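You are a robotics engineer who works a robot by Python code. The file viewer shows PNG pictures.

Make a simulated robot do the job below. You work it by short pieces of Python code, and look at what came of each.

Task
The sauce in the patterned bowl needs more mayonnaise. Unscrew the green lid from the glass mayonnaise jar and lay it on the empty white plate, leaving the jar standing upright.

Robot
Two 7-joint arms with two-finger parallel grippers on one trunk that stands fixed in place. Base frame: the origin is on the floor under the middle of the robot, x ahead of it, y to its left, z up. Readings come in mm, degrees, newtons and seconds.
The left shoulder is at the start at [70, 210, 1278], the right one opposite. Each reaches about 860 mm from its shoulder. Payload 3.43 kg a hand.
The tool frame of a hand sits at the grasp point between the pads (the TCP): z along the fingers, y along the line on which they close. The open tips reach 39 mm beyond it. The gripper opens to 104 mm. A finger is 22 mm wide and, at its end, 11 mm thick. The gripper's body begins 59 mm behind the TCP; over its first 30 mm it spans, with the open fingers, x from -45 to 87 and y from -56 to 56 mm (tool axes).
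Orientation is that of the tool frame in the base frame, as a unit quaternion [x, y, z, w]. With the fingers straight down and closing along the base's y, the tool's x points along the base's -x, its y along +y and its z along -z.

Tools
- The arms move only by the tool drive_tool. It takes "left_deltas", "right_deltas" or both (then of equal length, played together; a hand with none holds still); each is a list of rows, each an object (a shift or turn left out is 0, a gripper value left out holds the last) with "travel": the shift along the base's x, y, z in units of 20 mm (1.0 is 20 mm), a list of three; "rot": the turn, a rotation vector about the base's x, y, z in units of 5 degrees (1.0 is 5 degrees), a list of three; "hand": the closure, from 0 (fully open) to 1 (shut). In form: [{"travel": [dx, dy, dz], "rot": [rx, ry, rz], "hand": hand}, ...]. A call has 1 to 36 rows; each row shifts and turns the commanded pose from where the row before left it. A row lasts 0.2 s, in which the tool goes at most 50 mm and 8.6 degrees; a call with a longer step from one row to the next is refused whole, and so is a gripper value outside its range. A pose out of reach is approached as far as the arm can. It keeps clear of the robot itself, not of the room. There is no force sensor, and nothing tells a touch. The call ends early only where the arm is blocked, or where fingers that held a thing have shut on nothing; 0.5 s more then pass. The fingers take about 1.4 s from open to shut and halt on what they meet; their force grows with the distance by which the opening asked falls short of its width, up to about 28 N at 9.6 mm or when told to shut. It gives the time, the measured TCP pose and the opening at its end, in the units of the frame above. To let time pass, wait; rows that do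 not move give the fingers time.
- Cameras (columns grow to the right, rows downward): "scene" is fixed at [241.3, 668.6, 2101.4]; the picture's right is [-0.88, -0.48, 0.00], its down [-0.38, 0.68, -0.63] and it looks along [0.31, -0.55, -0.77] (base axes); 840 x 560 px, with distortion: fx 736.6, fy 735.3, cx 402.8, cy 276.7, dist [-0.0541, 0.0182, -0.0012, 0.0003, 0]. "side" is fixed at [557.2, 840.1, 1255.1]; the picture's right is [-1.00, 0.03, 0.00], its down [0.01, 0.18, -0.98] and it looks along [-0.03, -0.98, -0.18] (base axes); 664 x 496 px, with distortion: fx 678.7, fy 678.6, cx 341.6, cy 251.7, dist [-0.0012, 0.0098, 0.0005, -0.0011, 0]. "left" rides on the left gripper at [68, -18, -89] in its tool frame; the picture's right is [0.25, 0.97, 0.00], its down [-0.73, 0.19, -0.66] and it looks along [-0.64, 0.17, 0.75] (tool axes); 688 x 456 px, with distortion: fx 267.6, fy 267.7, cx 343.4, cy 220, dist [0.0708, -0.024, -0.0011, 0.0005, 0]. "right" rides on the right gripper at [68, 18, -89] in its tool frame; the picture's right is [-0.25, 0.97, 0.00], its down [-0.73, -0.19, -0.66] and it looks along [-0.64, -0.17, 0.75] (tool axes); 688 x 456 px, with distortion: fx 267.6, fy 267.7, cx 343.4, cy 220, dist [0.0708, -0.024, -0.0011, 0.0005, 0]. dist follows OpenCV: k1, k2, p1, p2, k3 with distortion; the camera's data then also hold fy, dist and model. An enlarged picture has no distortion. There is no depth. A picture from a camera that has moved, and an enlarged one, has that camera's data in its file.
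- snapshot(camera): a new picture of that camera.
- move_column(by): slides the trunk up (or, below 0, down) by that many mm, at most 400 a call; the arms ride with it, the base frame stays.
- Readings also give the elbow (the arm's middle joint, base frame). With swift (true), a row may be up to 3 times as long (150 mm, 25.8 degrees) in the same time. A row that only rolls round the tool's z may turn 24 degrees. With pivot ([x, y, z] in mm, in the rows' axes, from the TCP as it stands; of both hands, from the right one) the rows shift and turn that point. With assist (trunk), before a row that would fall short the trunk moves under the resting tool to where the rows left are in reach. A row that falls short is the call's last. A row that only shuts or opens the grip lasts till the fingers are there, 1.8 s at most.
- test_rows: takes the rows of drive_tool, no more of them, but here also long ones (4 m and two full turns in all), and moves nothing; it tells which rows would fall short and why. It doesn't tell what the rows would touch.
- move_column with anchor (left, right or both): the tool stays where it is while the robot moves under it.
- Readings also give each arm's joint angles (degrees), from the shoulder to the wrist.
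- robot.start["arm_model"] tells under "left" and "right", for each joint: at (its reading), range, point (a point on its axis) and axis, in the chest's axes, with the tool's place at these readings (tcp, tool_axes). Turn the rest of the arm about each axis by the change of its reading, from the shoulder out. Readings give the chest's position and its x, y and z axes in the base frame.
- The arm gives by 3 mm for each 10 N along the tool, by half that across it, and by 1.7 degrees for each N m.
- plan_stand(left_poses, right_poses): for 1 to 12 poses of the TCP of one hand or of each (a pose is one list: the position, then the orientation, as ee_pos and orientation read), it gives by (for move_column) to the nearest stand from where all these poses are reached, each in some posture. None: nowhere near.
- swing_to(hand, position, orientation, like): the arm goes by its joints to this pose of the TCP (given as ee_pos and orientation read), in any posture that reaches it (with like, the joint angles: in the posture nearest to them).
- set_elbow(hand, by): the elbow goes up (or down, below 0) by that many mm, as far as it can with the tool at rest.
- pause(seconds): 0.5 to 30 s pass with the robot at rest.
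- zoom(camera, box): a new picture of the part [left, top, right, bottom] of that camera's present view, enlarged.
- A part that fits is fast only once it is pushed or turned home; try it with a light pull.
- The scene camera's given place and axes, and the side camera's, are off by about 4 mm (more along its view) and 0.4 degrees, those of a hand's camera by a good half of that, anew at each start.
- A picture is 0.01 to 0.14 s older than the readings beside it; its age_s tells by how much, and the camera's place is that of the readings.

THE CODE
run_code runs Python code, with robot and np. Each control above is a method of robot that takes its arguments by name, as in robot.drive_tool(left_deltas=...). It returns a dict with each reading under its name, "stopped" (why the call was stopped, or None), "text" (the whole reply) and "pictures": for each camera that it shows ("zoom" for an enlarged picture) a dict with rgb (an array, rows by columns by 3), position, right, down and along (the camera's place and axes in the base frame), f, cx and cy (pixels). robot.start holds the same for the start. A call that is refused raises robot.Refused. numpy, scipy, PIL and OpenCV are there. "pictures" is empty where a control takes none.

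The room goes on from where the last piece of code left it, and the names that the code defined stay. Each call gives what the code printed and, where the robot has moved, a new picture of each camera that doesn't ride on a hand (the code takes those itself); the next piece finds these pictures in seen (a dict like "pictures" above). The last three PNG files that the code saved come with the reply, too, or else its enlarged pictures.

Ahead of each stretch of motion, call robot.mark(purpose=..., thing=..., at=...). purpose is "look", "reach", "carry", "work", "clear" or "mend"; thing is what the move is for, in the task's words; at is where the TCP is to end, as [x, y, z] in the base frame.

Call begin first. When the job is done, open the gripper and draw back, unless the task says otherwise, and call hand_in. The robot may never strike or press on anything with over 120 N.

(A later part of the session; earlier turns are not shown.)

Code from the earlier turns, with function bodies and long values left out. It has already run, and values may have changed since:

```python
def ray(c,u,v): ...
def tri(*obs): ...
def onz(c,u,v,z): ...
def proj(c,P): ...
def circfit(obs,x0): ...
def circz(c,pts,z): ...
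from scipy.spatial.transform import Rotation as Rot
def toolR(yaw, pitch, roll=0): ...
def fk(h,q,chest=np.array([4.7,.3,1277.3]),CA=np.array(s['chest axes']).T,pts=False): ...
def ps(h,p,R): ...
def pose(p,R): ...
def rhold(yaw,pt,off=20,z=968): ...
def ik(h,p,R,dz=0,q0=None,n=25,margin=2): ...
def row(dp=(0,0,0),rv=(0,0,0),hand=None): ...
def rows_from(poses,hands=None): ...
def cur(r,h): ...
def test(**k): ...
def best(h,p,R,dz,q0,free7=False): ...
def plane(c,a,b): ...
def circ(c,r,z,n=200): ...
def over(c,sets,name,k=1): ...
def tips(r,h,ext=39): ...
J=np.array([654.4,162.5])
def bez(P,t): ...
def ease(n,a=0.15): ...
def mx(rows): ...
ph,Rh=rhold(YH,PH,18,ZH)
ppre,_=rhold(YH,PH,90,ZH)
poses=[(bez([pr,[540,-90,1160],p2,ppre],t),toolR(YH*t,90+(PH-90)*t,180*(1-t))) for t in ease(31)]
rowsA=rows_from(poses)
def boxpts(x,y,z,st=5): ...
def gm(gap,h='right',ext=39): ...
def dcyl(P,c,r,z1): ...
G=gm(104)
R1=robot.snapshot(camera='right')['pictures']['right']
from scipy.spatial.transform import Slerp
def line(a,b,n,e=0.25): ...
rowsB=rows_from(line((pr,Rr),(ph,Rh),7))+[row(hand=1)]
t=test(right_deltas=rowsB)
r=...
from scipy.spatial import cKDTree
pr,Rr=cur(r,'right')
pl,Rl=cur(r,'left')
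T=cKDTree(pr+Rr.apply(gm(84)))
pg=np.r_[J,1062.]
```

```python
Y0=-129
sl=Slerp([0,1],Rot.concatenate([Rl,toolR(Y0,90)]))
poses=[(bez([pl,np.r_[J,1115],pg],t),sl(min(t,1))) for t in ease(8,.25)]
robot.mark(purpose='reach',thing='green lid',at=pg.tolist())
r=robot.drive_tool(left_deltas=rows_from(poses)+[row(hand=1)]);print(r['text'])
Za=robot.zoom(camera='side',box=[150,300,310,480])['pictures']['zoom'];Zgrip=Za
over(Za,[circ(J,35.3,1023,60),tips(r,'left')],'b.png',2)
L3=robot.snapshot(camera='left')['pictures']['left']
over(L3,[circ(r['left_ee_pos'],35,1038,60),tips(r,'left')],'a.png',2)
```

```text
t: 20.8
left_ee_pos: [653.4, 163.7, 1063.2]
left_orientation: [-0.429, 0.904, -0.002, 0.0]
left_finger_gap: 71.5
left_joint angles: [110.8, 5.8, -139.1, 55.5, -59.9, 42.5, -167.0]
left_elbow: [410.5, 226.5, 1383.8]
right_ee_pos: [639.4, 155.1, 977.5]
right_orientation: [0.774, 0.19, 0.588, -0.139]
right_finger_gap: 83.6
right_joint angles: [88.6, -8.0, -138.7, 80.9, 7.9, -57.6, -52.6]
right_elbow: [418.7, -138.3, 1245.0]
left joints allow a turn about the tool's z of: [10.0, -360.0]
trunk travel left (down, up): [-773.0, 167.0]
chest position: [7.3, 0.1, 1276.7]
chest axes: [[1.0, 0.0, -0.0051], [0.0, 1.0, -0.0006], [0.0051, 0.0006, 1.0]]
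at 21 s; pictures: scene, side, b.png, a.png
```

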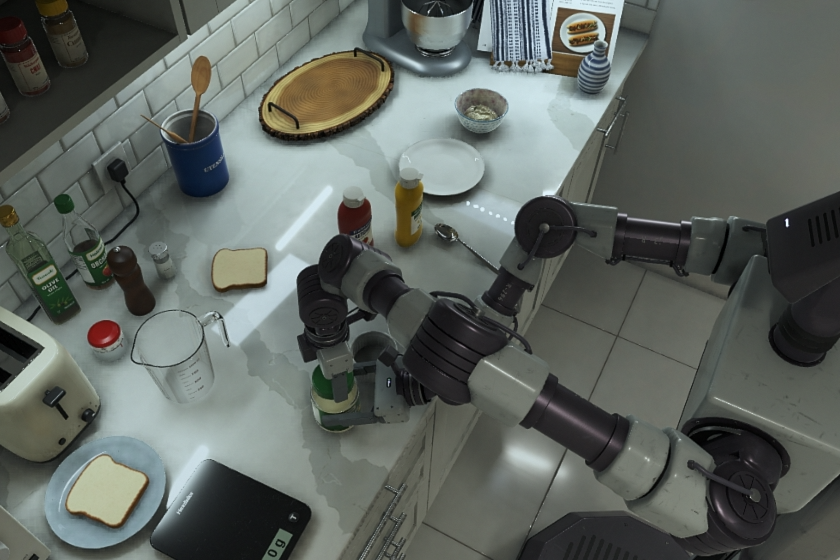

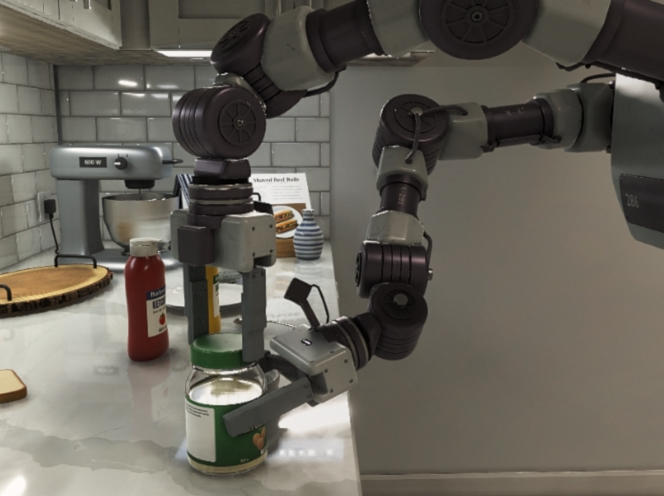

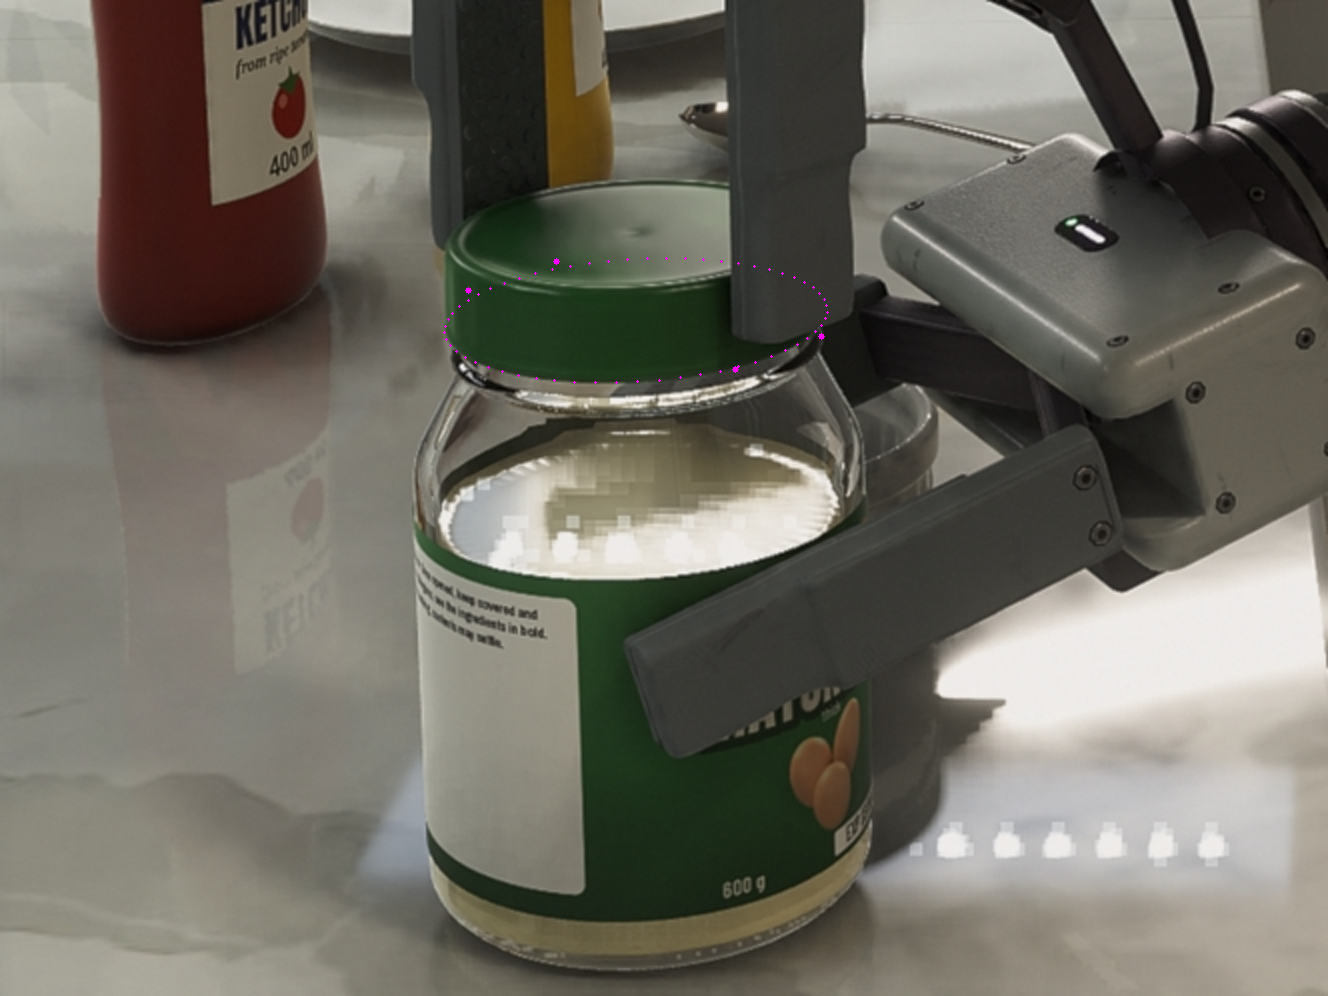

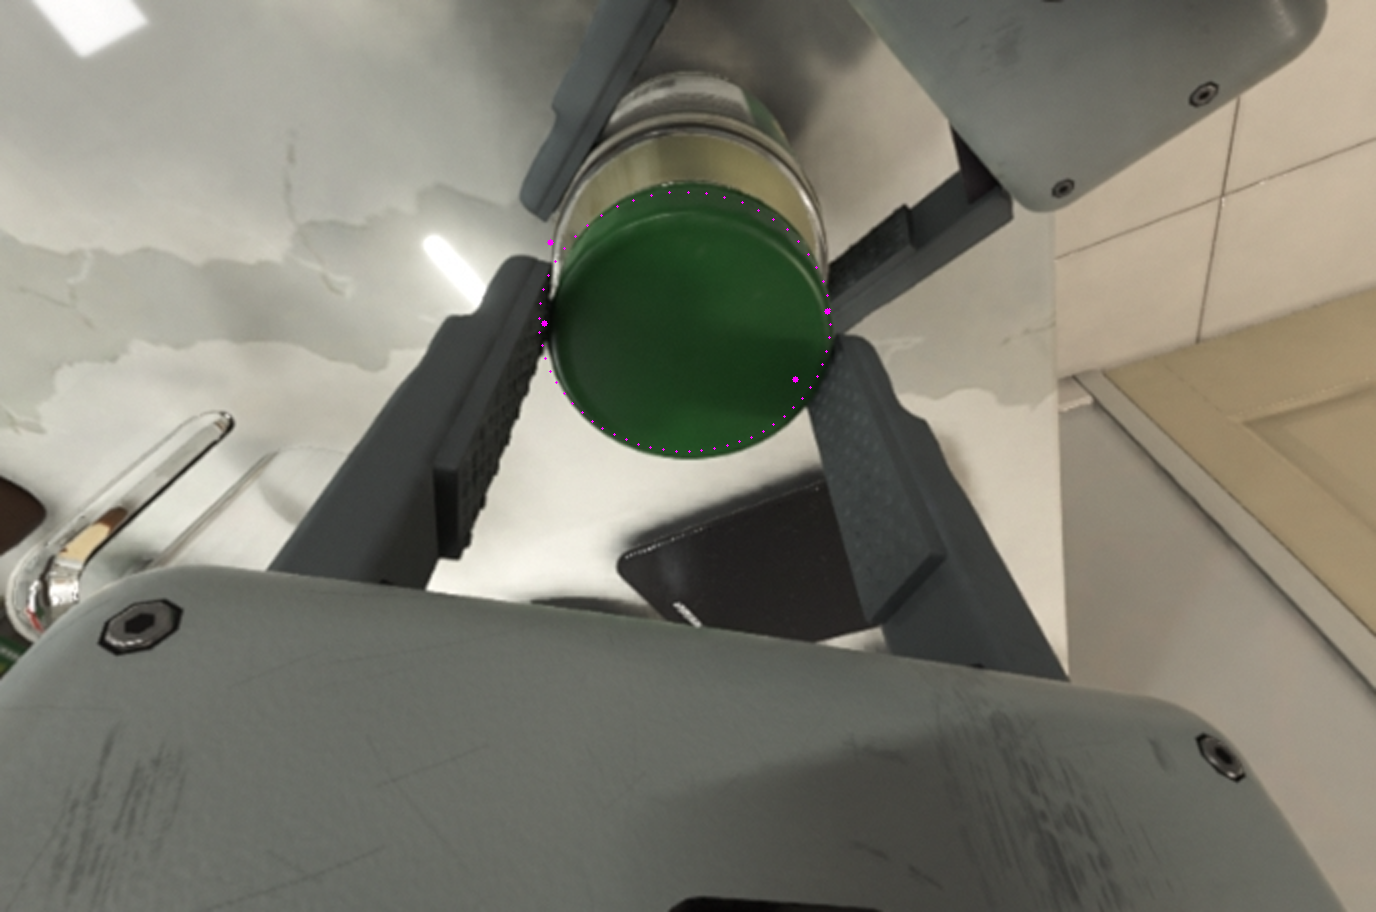

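```python
robot.mark(purpose='work',thing='green lid',at=(pg+[0,0,3]).tolist())
st=[4,7,10]+[14]*10
rows=[row((0,0,a*2.0/360),(0,0,a)) for a in st]
try:
    r=robot.drive_tool(left_deltas=rows)
except robot.Refused as e:
    print('REF',e)
    r=robot.drive_tool(left_deltas=[row((0,0,0),(0,0,a)) for a in st])
print(r['text'])
def yawof(r,h):
    R=cur(r,h)[1].as_matrix();return np.degrees(np.arctan2(R[1,0],R[0,0]))
print(yawof(r,'left'))
Za=robot.zoom(camera='side',box=[150,300,310,480])['pictures']['zoom'];Zhalf=Za
over(Za,[circ(J,35.3,1023,60),tips(r,'left',33)],'b.png',2)
L3=robot.snapshot(camera='left')['pictures']['left']
over(L3,[circ(r['left_ee_pos'],35,1038,60)],'a.png',2)
```

```text
t: 23.8
left_ee_pos: [654.9, 164.1, 1065.5]
left_orientation: [0.962, 0.273, -0.001, 0.002]
left_finger_gap: 71.5
left_joint angles: [105.5, 5.8, -126.0, 45.0, -75.9, 35.0, -19.6]
left_elbow: [417.2, 220.3, 1354.3]
right_ee_pos: [639.7, 155.1, 977.4]
right_orientation: [0.773, 0.19, 0.588, -0.141]
right_finger_gap: 83.6
right_joint angles: [88.6, -8.0, -139.0, 80.8, 8.4, -57.3, -52.5]
right_elbow: [418.7, -138.3, 1245.0]
left joints allow a turn about the tool's z of: [170.0, -200.0]
trunk travel left (down, up): [-773.0, 167.0]
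chest position: [7.0, 0.5, 1277.2]
chest axes: [[1.0, 0.0001, -0.0048], [-0.0001, 1.0, -0.0009], [0.0048, 0.0009, 1.0]]
31.68587892057488
at 24 s; pictures: scene, side, b.png, a.png
```

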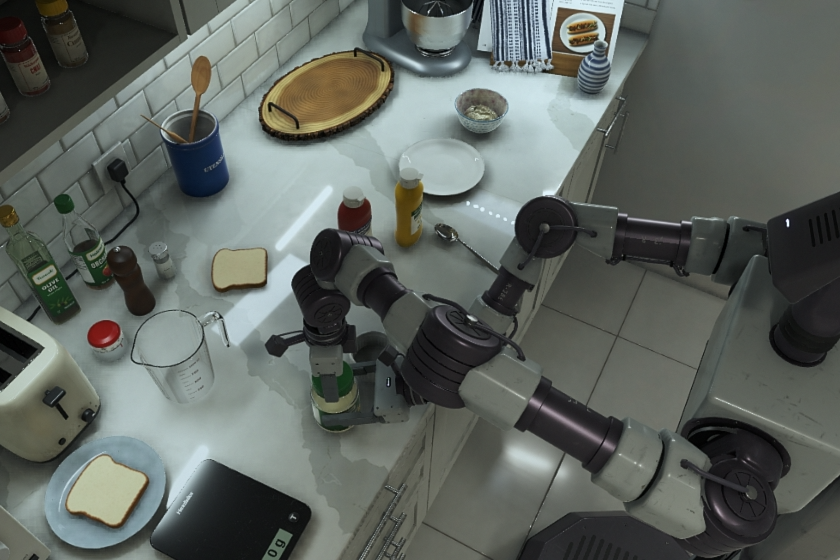

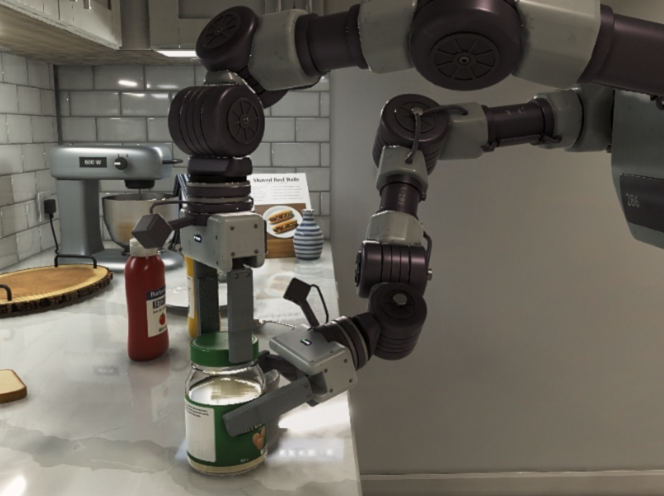

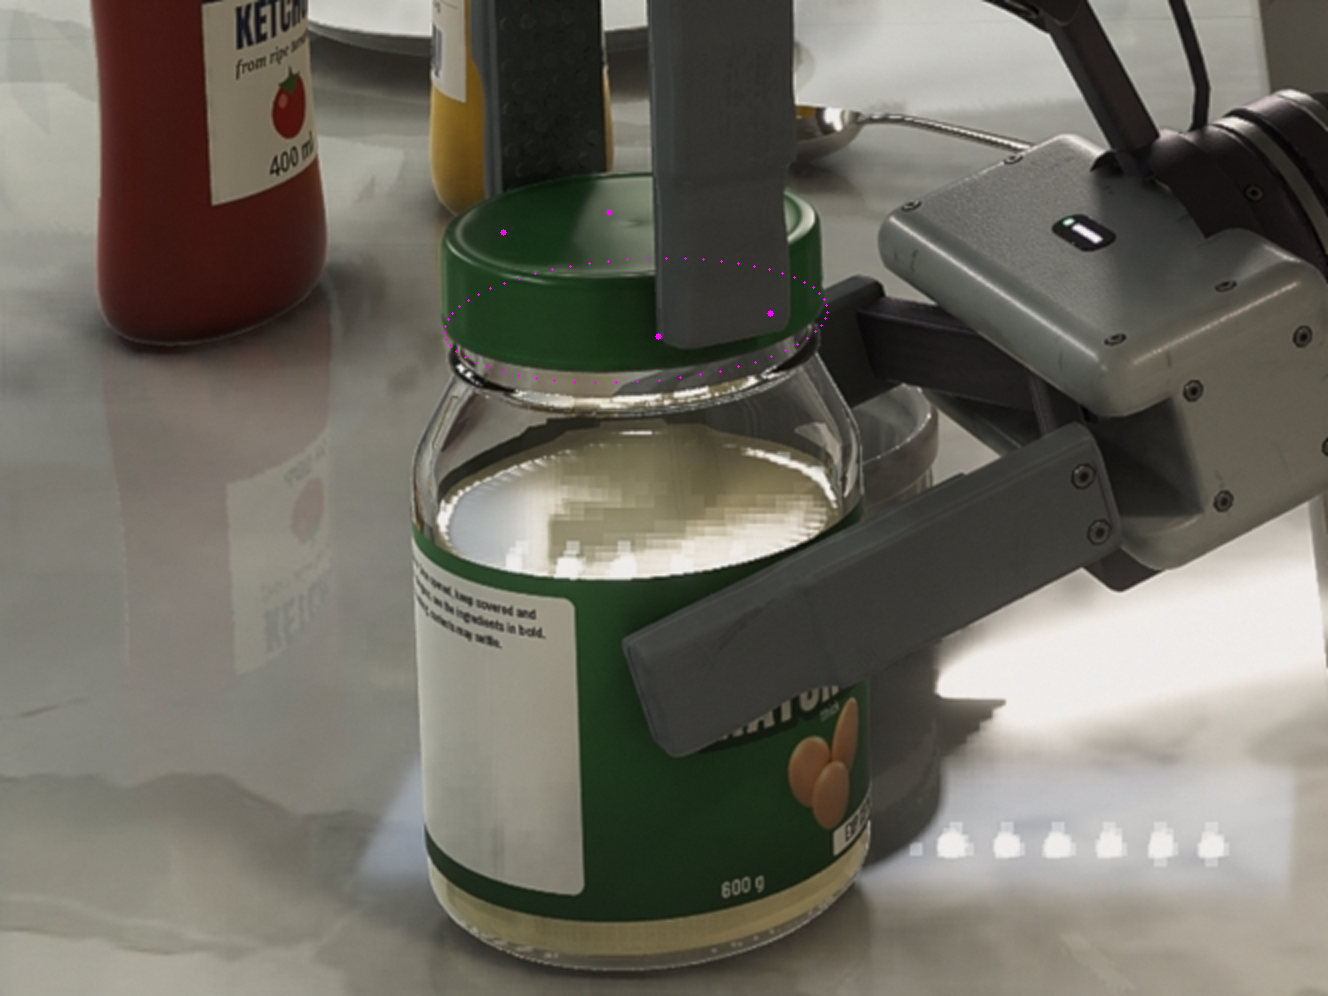

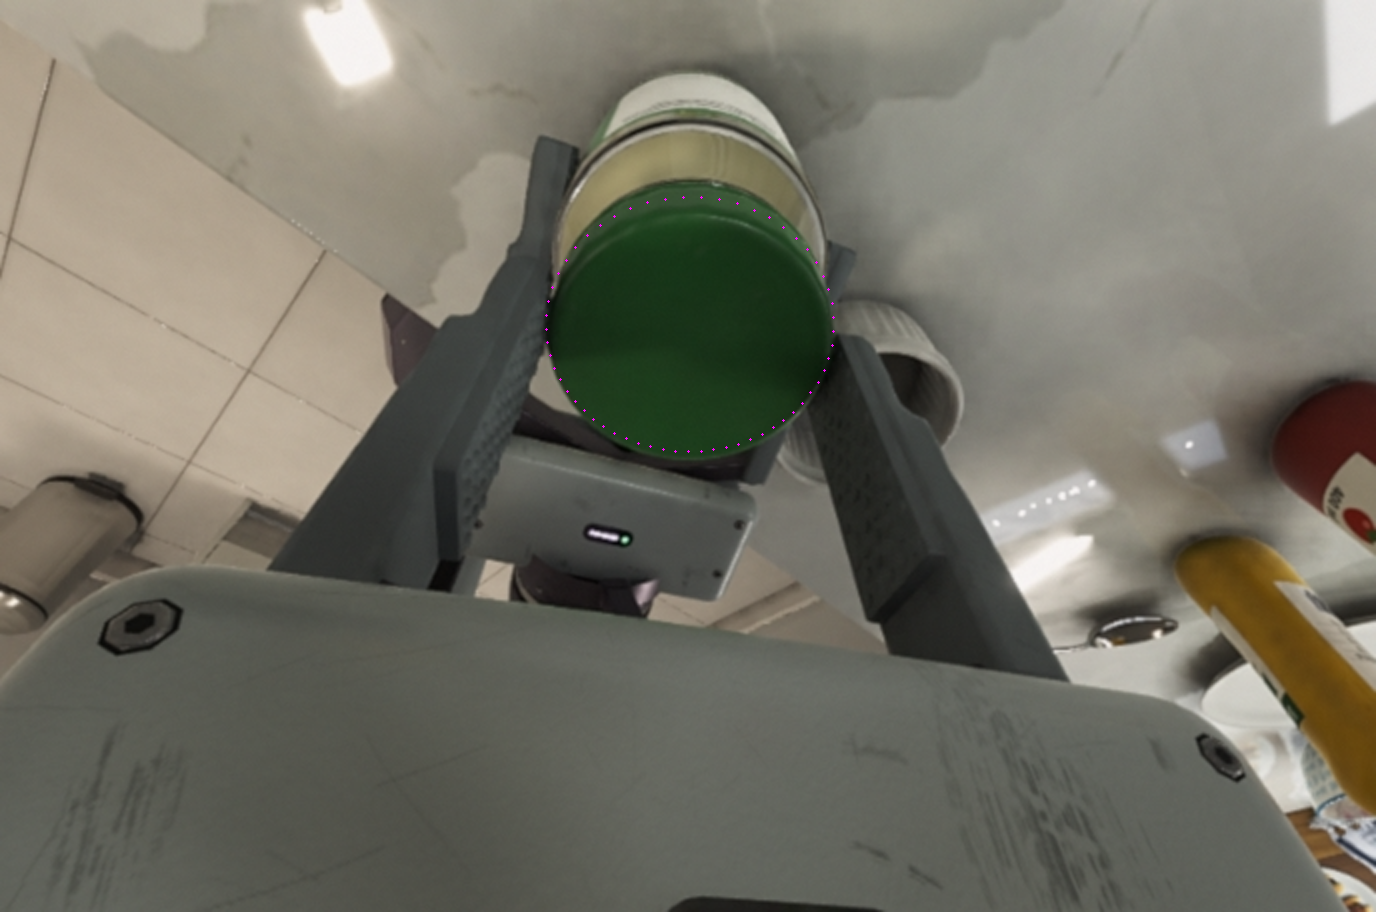

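```python
st=[8]+[14]*12+[10,6]
rows=[row((0,0,a*4.2/360),(0,0,a)) for a in st]
t=test(left_deltas=rows+[row((0,0,8))]);print(sum(st),t)
if t.startswith('every'):
    r=robot.drive_tool(left_deltas=rows)
    print(r['text']);print(yawof(r,'left'))
    Za=robot.zoom(camera='side',box=[150,300,310,480])['pictures']['zoom'];Zfull=Za
    over(Za,[circ(J,35.3,1023,60),tips(r,'left',33)],'b.png',2)
    R3=robot.snapshot(camera='right')['pictures']['right']
    over(R3,[],'a.png',2)
```

```text
192 every row is in reach
t: 27.2
left_ee_pos: [654.6, 163.8, 1067.2]
left_orientation: [-0.376, 0.927, -0.003, -0.003]
left_finger_gap: 71.5
left_joint angles: [103.2, 5.2, -119.4, 38.7, -82.4, 30.3, 166.4]
left_elbow: [419.6, 217.0, 1345.0]
right_ee_pos: [639.9, 155.2, 977.6]
right_orientation: [0.775, 0.188, 0.587, -0.14]
right_finger_gap: 83.6
right_joint angles: [88.5, -7.9, -138.5, 80.7, 7.9, -57.2, -52.5]
right_elbow: [418.7, -138.3, 1245.0]
left joints allow a turn about the tool's z of: [360.0, -10.0]
trunk travel left (down, up): [-773.0, 167.0]
chest position: [6.2, 1.4, 1279.0]
chest axes: [[1.0, 0.0, -0.0048], [0.0, 1.0, -0.0008], [0.0048, 0.0008, 1.0]]
-135.84485613275177
at 27 s; pictures: scene, side, b.png, a.png
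```

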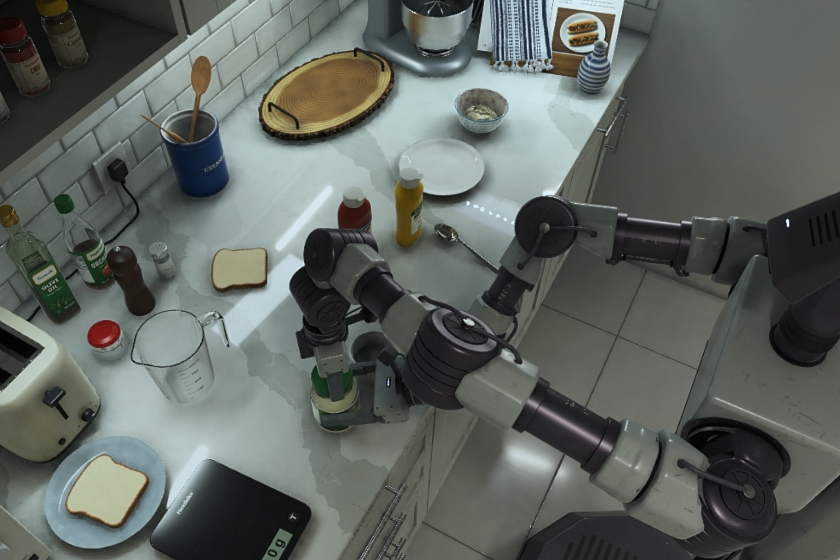

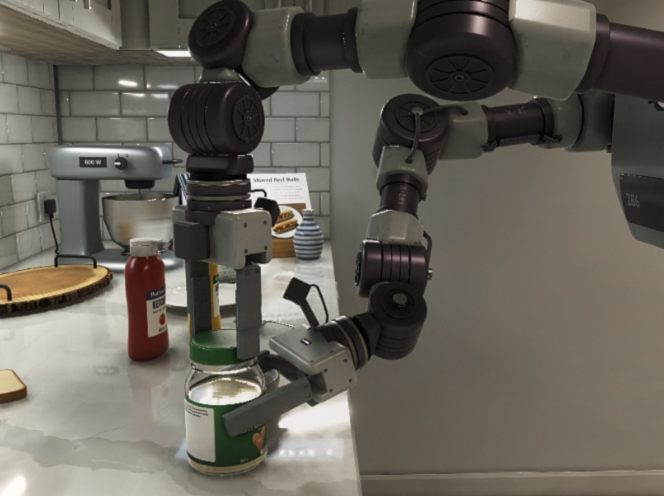

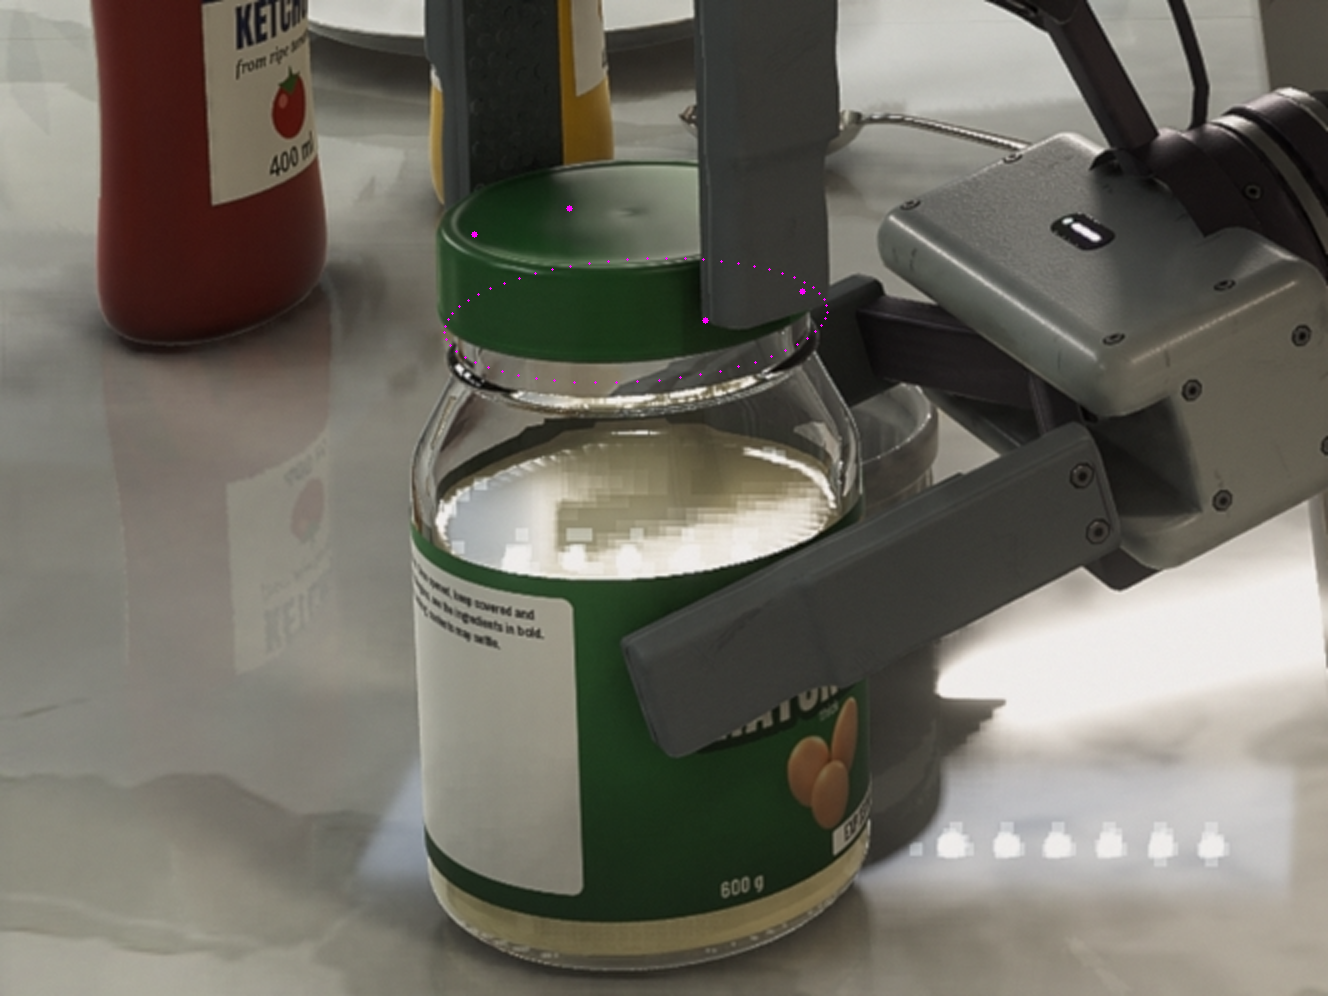

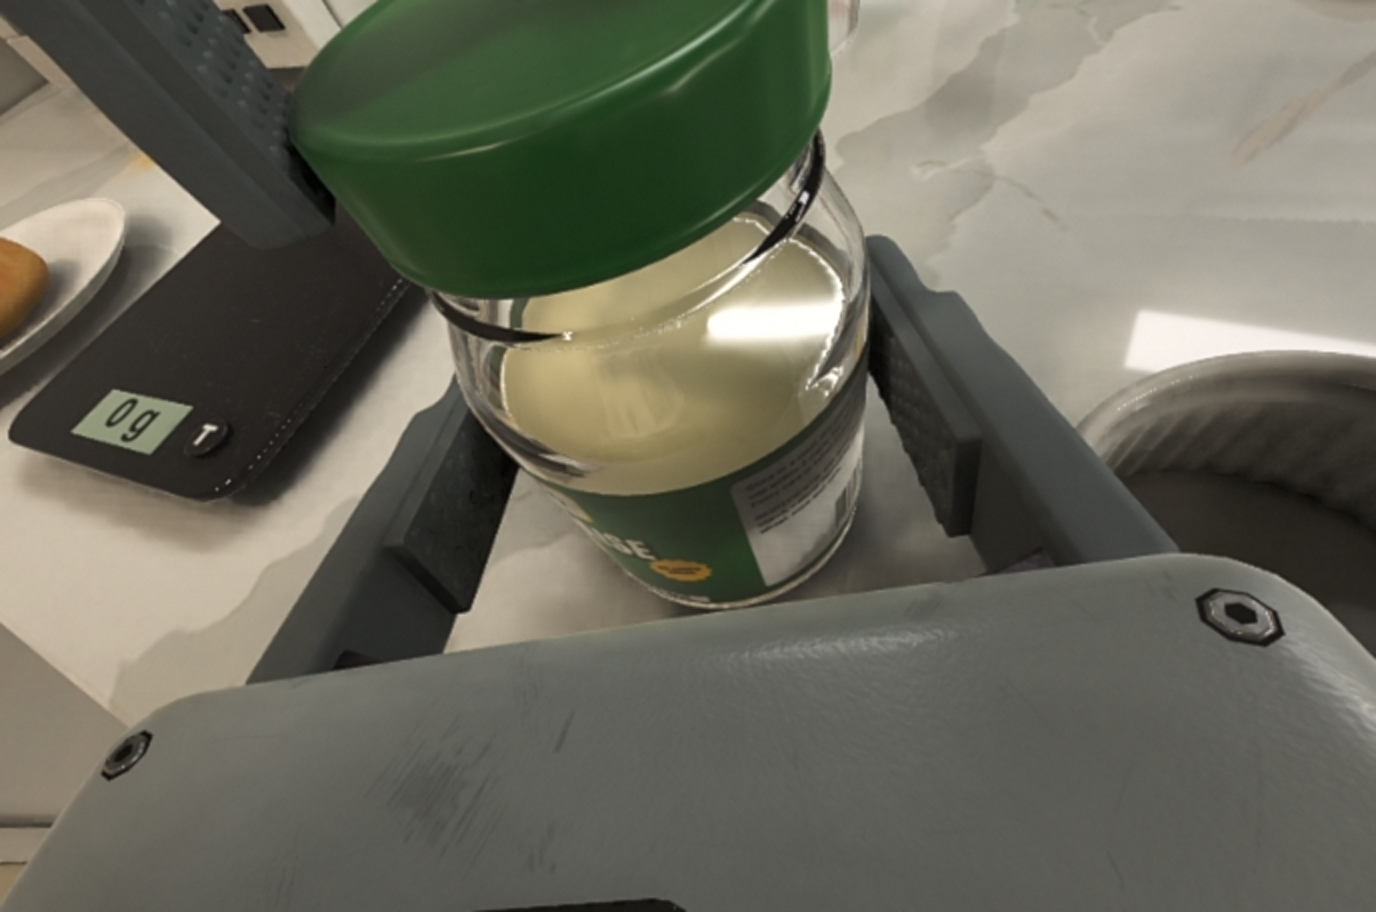

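```python
robot.mark(purpose='work',thing='green lid',at=[654.6,163.8,1071.2])
r=robot.drive_tool(left_deltas=[row((0,0,2))]*2)
print(r['text'])
Za=robot.zoom(camera='side',box=[150,300,310,480])['pictures']['zoom']
over(Za,[circ(J,35.3,1023,60),circ(J,35.3,1027,60)],'b.png',2)
R3=robot.snapshot(camera='right')['pictures']['right']
over(R3,[],'a.png',2)
```

```text
t: 28.0
left_ee_pos: [656.9, 163.4, 1070.6]
left_orientation: [-0.377, 0.926, -0.002, -0.001]
left_finger_gap: 71.5
left_joint angles: [103.5, 4.9, -119.7, 38.2, -82.7, 30.6, 166.0]
left_elbow: [419.4, 213.0, 1344.3]
right_ee_pos: [639.8, 155.2, 977.5]
right_orientation: [0.775, 0.19, 0.587, -0.14]
right_finger_gap: 83.6
right_joint angles: [88.5, -7.9, -138.7, 80.8, 8.0, -57.3, -52.5]
right_elbow: [418.7, -138.3, 1245.0]
left joints allow a turn about the tool's z of: [360.0, -10.0]
trunk travel left (down, up): [-773.0, 167.0]
chest position: [6.3, 1.4, 1279.0]
chest axes: [[1.0, 0.0, -0.005], [0.0, 1.0, -0.0009], [0.005, 0.0009, 1.0]]
at 28 s; pictures: scene, side, b.png, a.png
```

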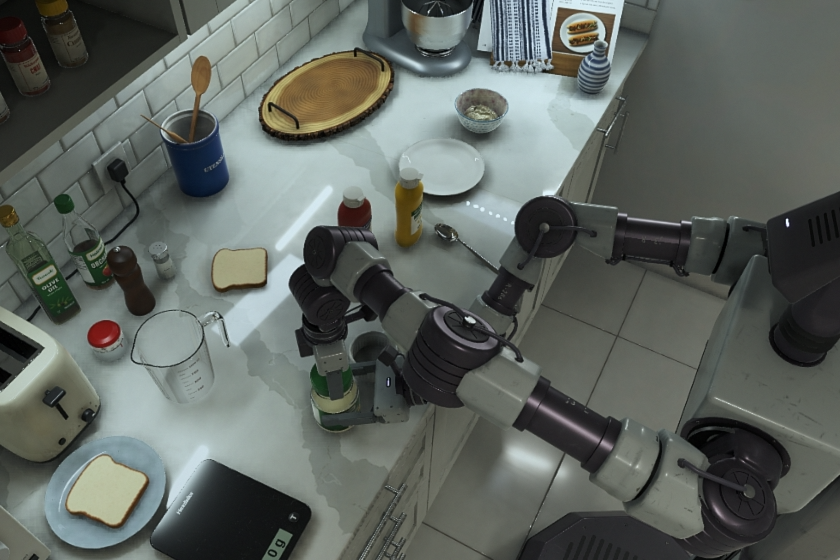

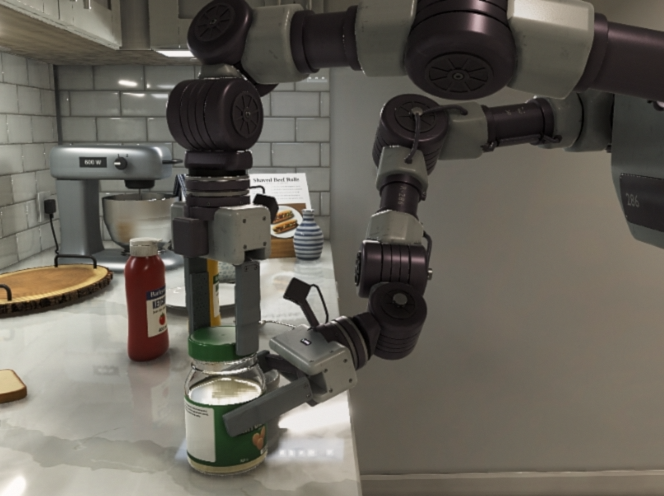

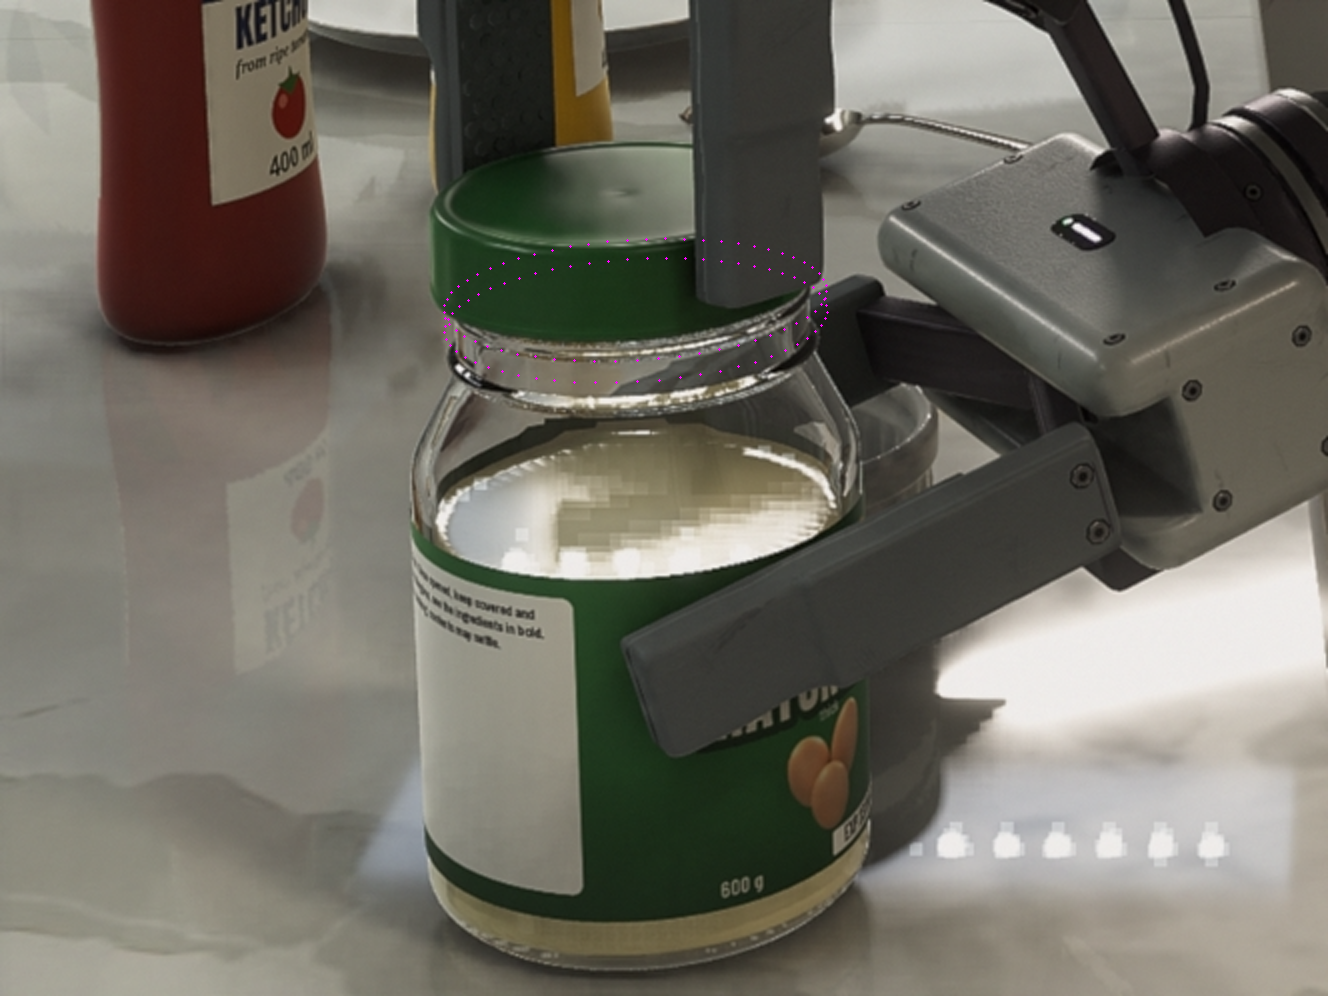

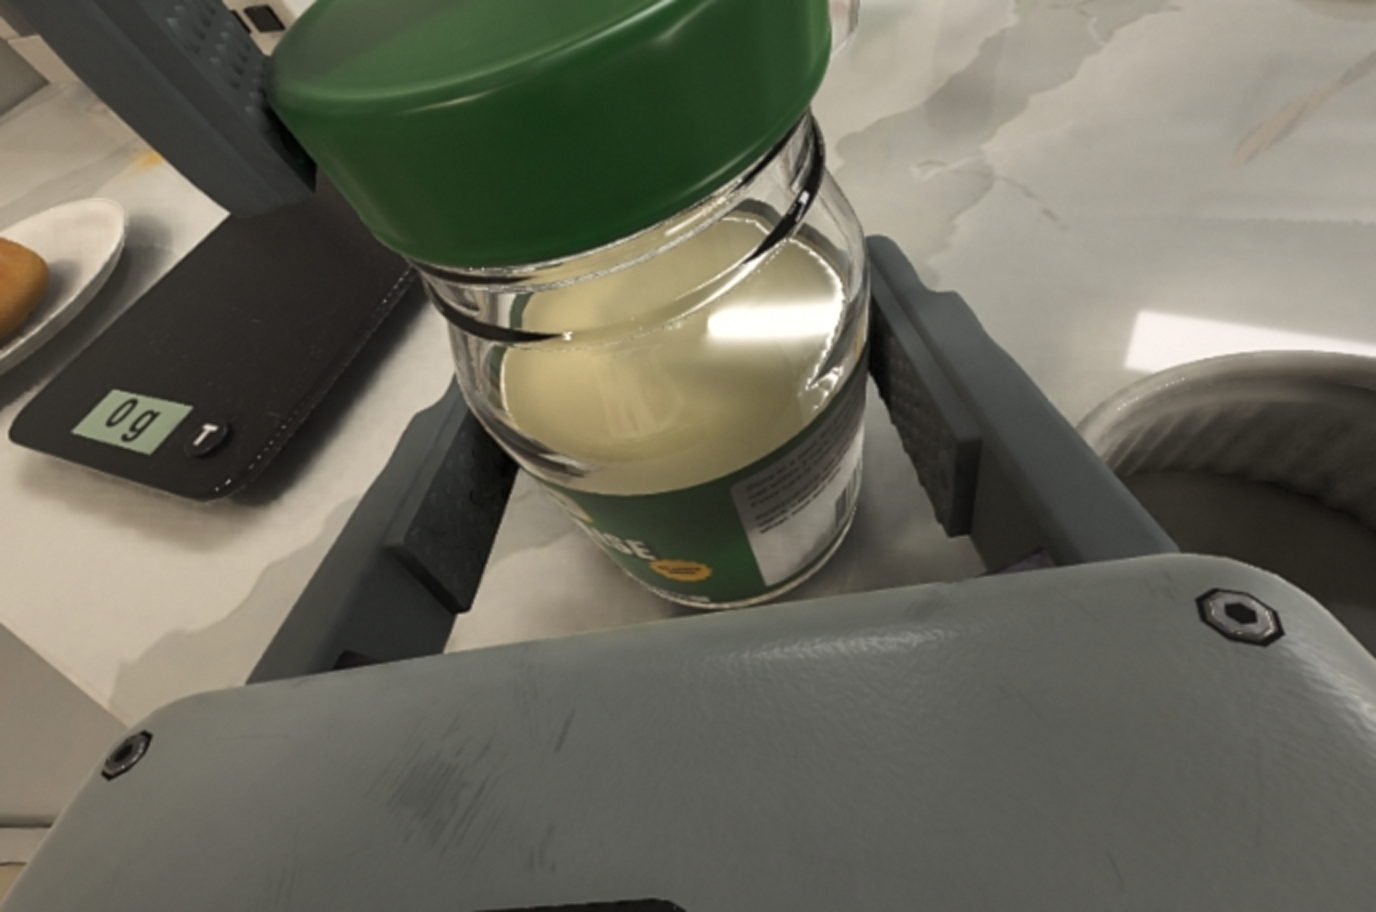

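```python
pl,Rl=cur(r,'left');pr,Rr=cur(r,'right')
J=np.array([654.9,162.8])
pdown=pl+[-2,0,-4]
pLend=np.array([480,370,1225.])
def leftaway(yend):
    sl=Slerp([0,1],Rot.concatenate([Rl,toolR(yend,90)]))
    return [(bez([pdown,pdown+[0,0,90],[600,220,1180],pLend],t),sl(min(t,1)**1.5)) for t in ease(13,.25)]
for ye in (-136,-150,-180):
    print(ye,test(left_deltas=[row((-2,0,-4))]+rows_from(leftaway(ye))),mx(rows_from(leftaway(ye))))
T=cKDTree(pr+Rr.apply(gm(104)))
for p,R in leftaway(-180)[:8]:
    W=p+R.apply(gm(104,'left'));print(p.round(),round(T.query(W)[0].min()),round(dcyl(W,J,36,1043),1))
def rlid(c,zb,yaw,pt,beyond=1.5,up=4):
    R=toolR(yaw,pt);hd=np.array([np.cos(np.radians(yaw)),np.sin(np.radians(yaw)),0])
    return np.r_[c,zb+up]+beyond*hd-R.apply([-11,0,33]),R
PT=42;PC=np.array([772,-496.])
a=rlid(J,1026,27,PT);b=rlid(PC,918+135,-22,PT);print(a[0],b[0])
def carry(a,b,n=28):
    out=[]
    for t in ease(n,.2):
        p=bez([a[0],a[0]+[0,0,75],a[0]+[0,0,75],[560,-100,1130],[560,-400,1110],b[0]],t)
        w=np.clip((a[0][1]-p[1])/(a[0][1]-b[0][1]),0,1)
        out.append((p,toolR(27-49*w,PT)))
    return out
C=carry(a,b)
print(mx(rows_from(C)),test(right_deltas=rows_from([(pr,Rr),a])+rows_from(C)))
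```

```text
-136 left hand would fall short: row 8, 9, 10, 11 (row 8: joint 5, 7 at its end (1 is at the shoulder); short by 10.0 mm and 0.0 degrees; another posture of the arm reaches the last pose; with assist the robot looks for a place from which the rows are in reach) (np.float64(47.6), np.float64(0.1))
-150 every row is in reach (np.float64(47.6), np.float64(2.0))
-180 every row is in reach (np.float64(47.6), np.float64(6.1))
[ 655.  163. 1067.] 32 15.7
[ 655.  163. 1071.] 36 15.6
[ 654.  164. 1083.] 46 14.8
[ 652.  167. 1101.] 59 22.1
[ 645.  174. 1122.] 66 40.0
[ 635.  185. 1140.] 62 57.9
[ 621.  201. 1156.] 60 73.6
[ 603.  221. 1169.] 63 87.6
[ 640.94385958  155.68899128 1060.25590309] [ 757.47720166 -490.1324086  1087.25590309]
(np.float64(47.9), np.float64(3.6)) right hand would fall short: row 5, 6, 7, 8 (row 5: the arm would meet the other arm; short by 3.0 mm and 0.0 degrees; another posture of the arm reaches the last pose; with assist the robot looks for a place from which the rows are in reach)
at 28 s; pictures: scene, side
```

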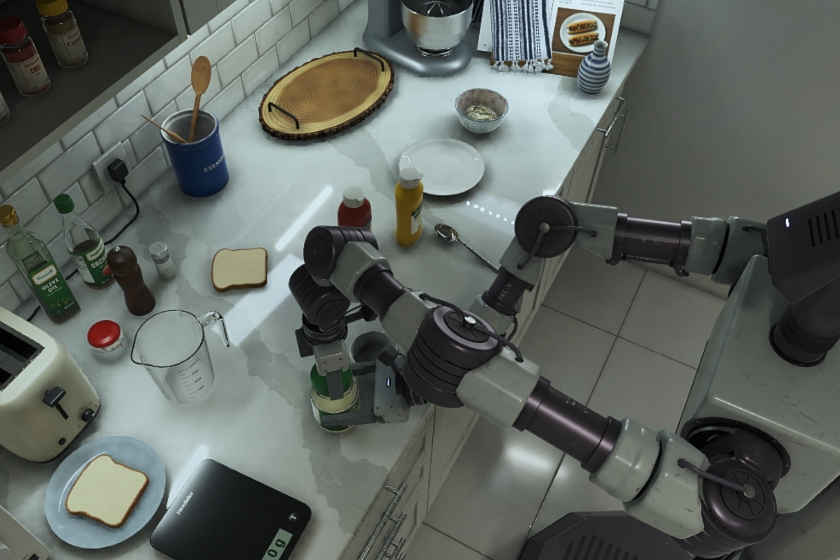

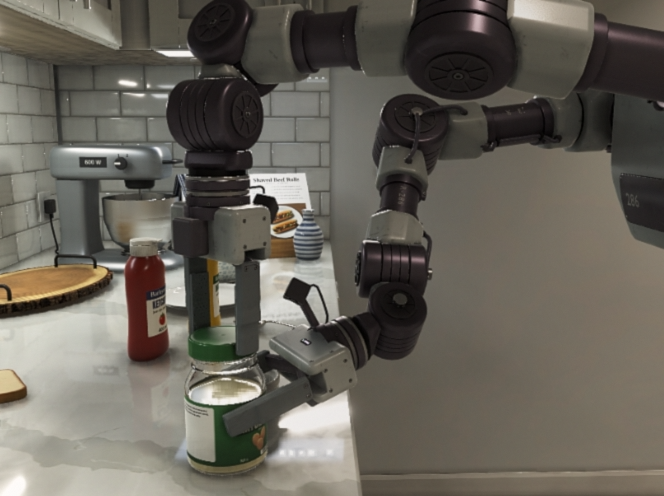

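```python
rl=[row((-1,0,-2))]*2+[row(hand=0)]+rows_from(leftaway(-165))
rr=[row()]*len(rl)
rr=[row() if i<8 else row(hand=0) for i in range(len(rl))]
t=test(left_deltas=rl,right_deltas=rr);print(t)
if t.startswith('every'):
    robot.mark(purpose='clear',thing='green lid',at=pLend.tolist())
    r=robot.drive_tool(left_deltas=rl,right_deltas=rr);print(r['text'])
    Za=robot.zoom(camera='side',box=[150,300,310,480])['pictures']['zoom']
    over(Za,[circ(J,35.3,1023,60),circ(J,35.3,1027,60)],'b.png',2)
    R3=robot.snapshot(camera='right')['pictures']['right']
    over(R3,[],'a.png',2)
```

```text
every row is in reach
t: 33.0
left_ee_pos: [478.6, 368.9, 1225.3]
left_orientation: [-0.126, 0.992, 0.001, 0.002]
left_finger_gap: 103.7
left_joint angles: [147.1, 41.6, -141.2, 96.0, -79.5, 37.7, 143.6]
left_elbow: [239.0, 430.8, 1502.8]
right_ee_pos: [638.5, 155.8, 978.5]
right_orientation: [0.774, 0.19, 0.587, -0.14]
right_finger_gap: 103.8
right_joint angles: [88.6, -7.8, -139.0, 80.8, 8.4, -57.3, -52.5]
right_elbow: [419.9, -142.6, 1248.3]
left joints allow a turn about the tool's z of: [310.0, -30.0]
right joints allow a turn about the tool's z of: [240.0, -130.0]
trunk travel left (down, up): [-773.0, 167.0]
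chest position: [4.7, 2.4, 1277.8]
chest axes: [[1.0, 0.0, -0.0042], [0.0, 1.0, -0.0019], [0.0042, 0.0019, 1.0]]
at 33 s; pictures: scene, side, b.png, a.png
```

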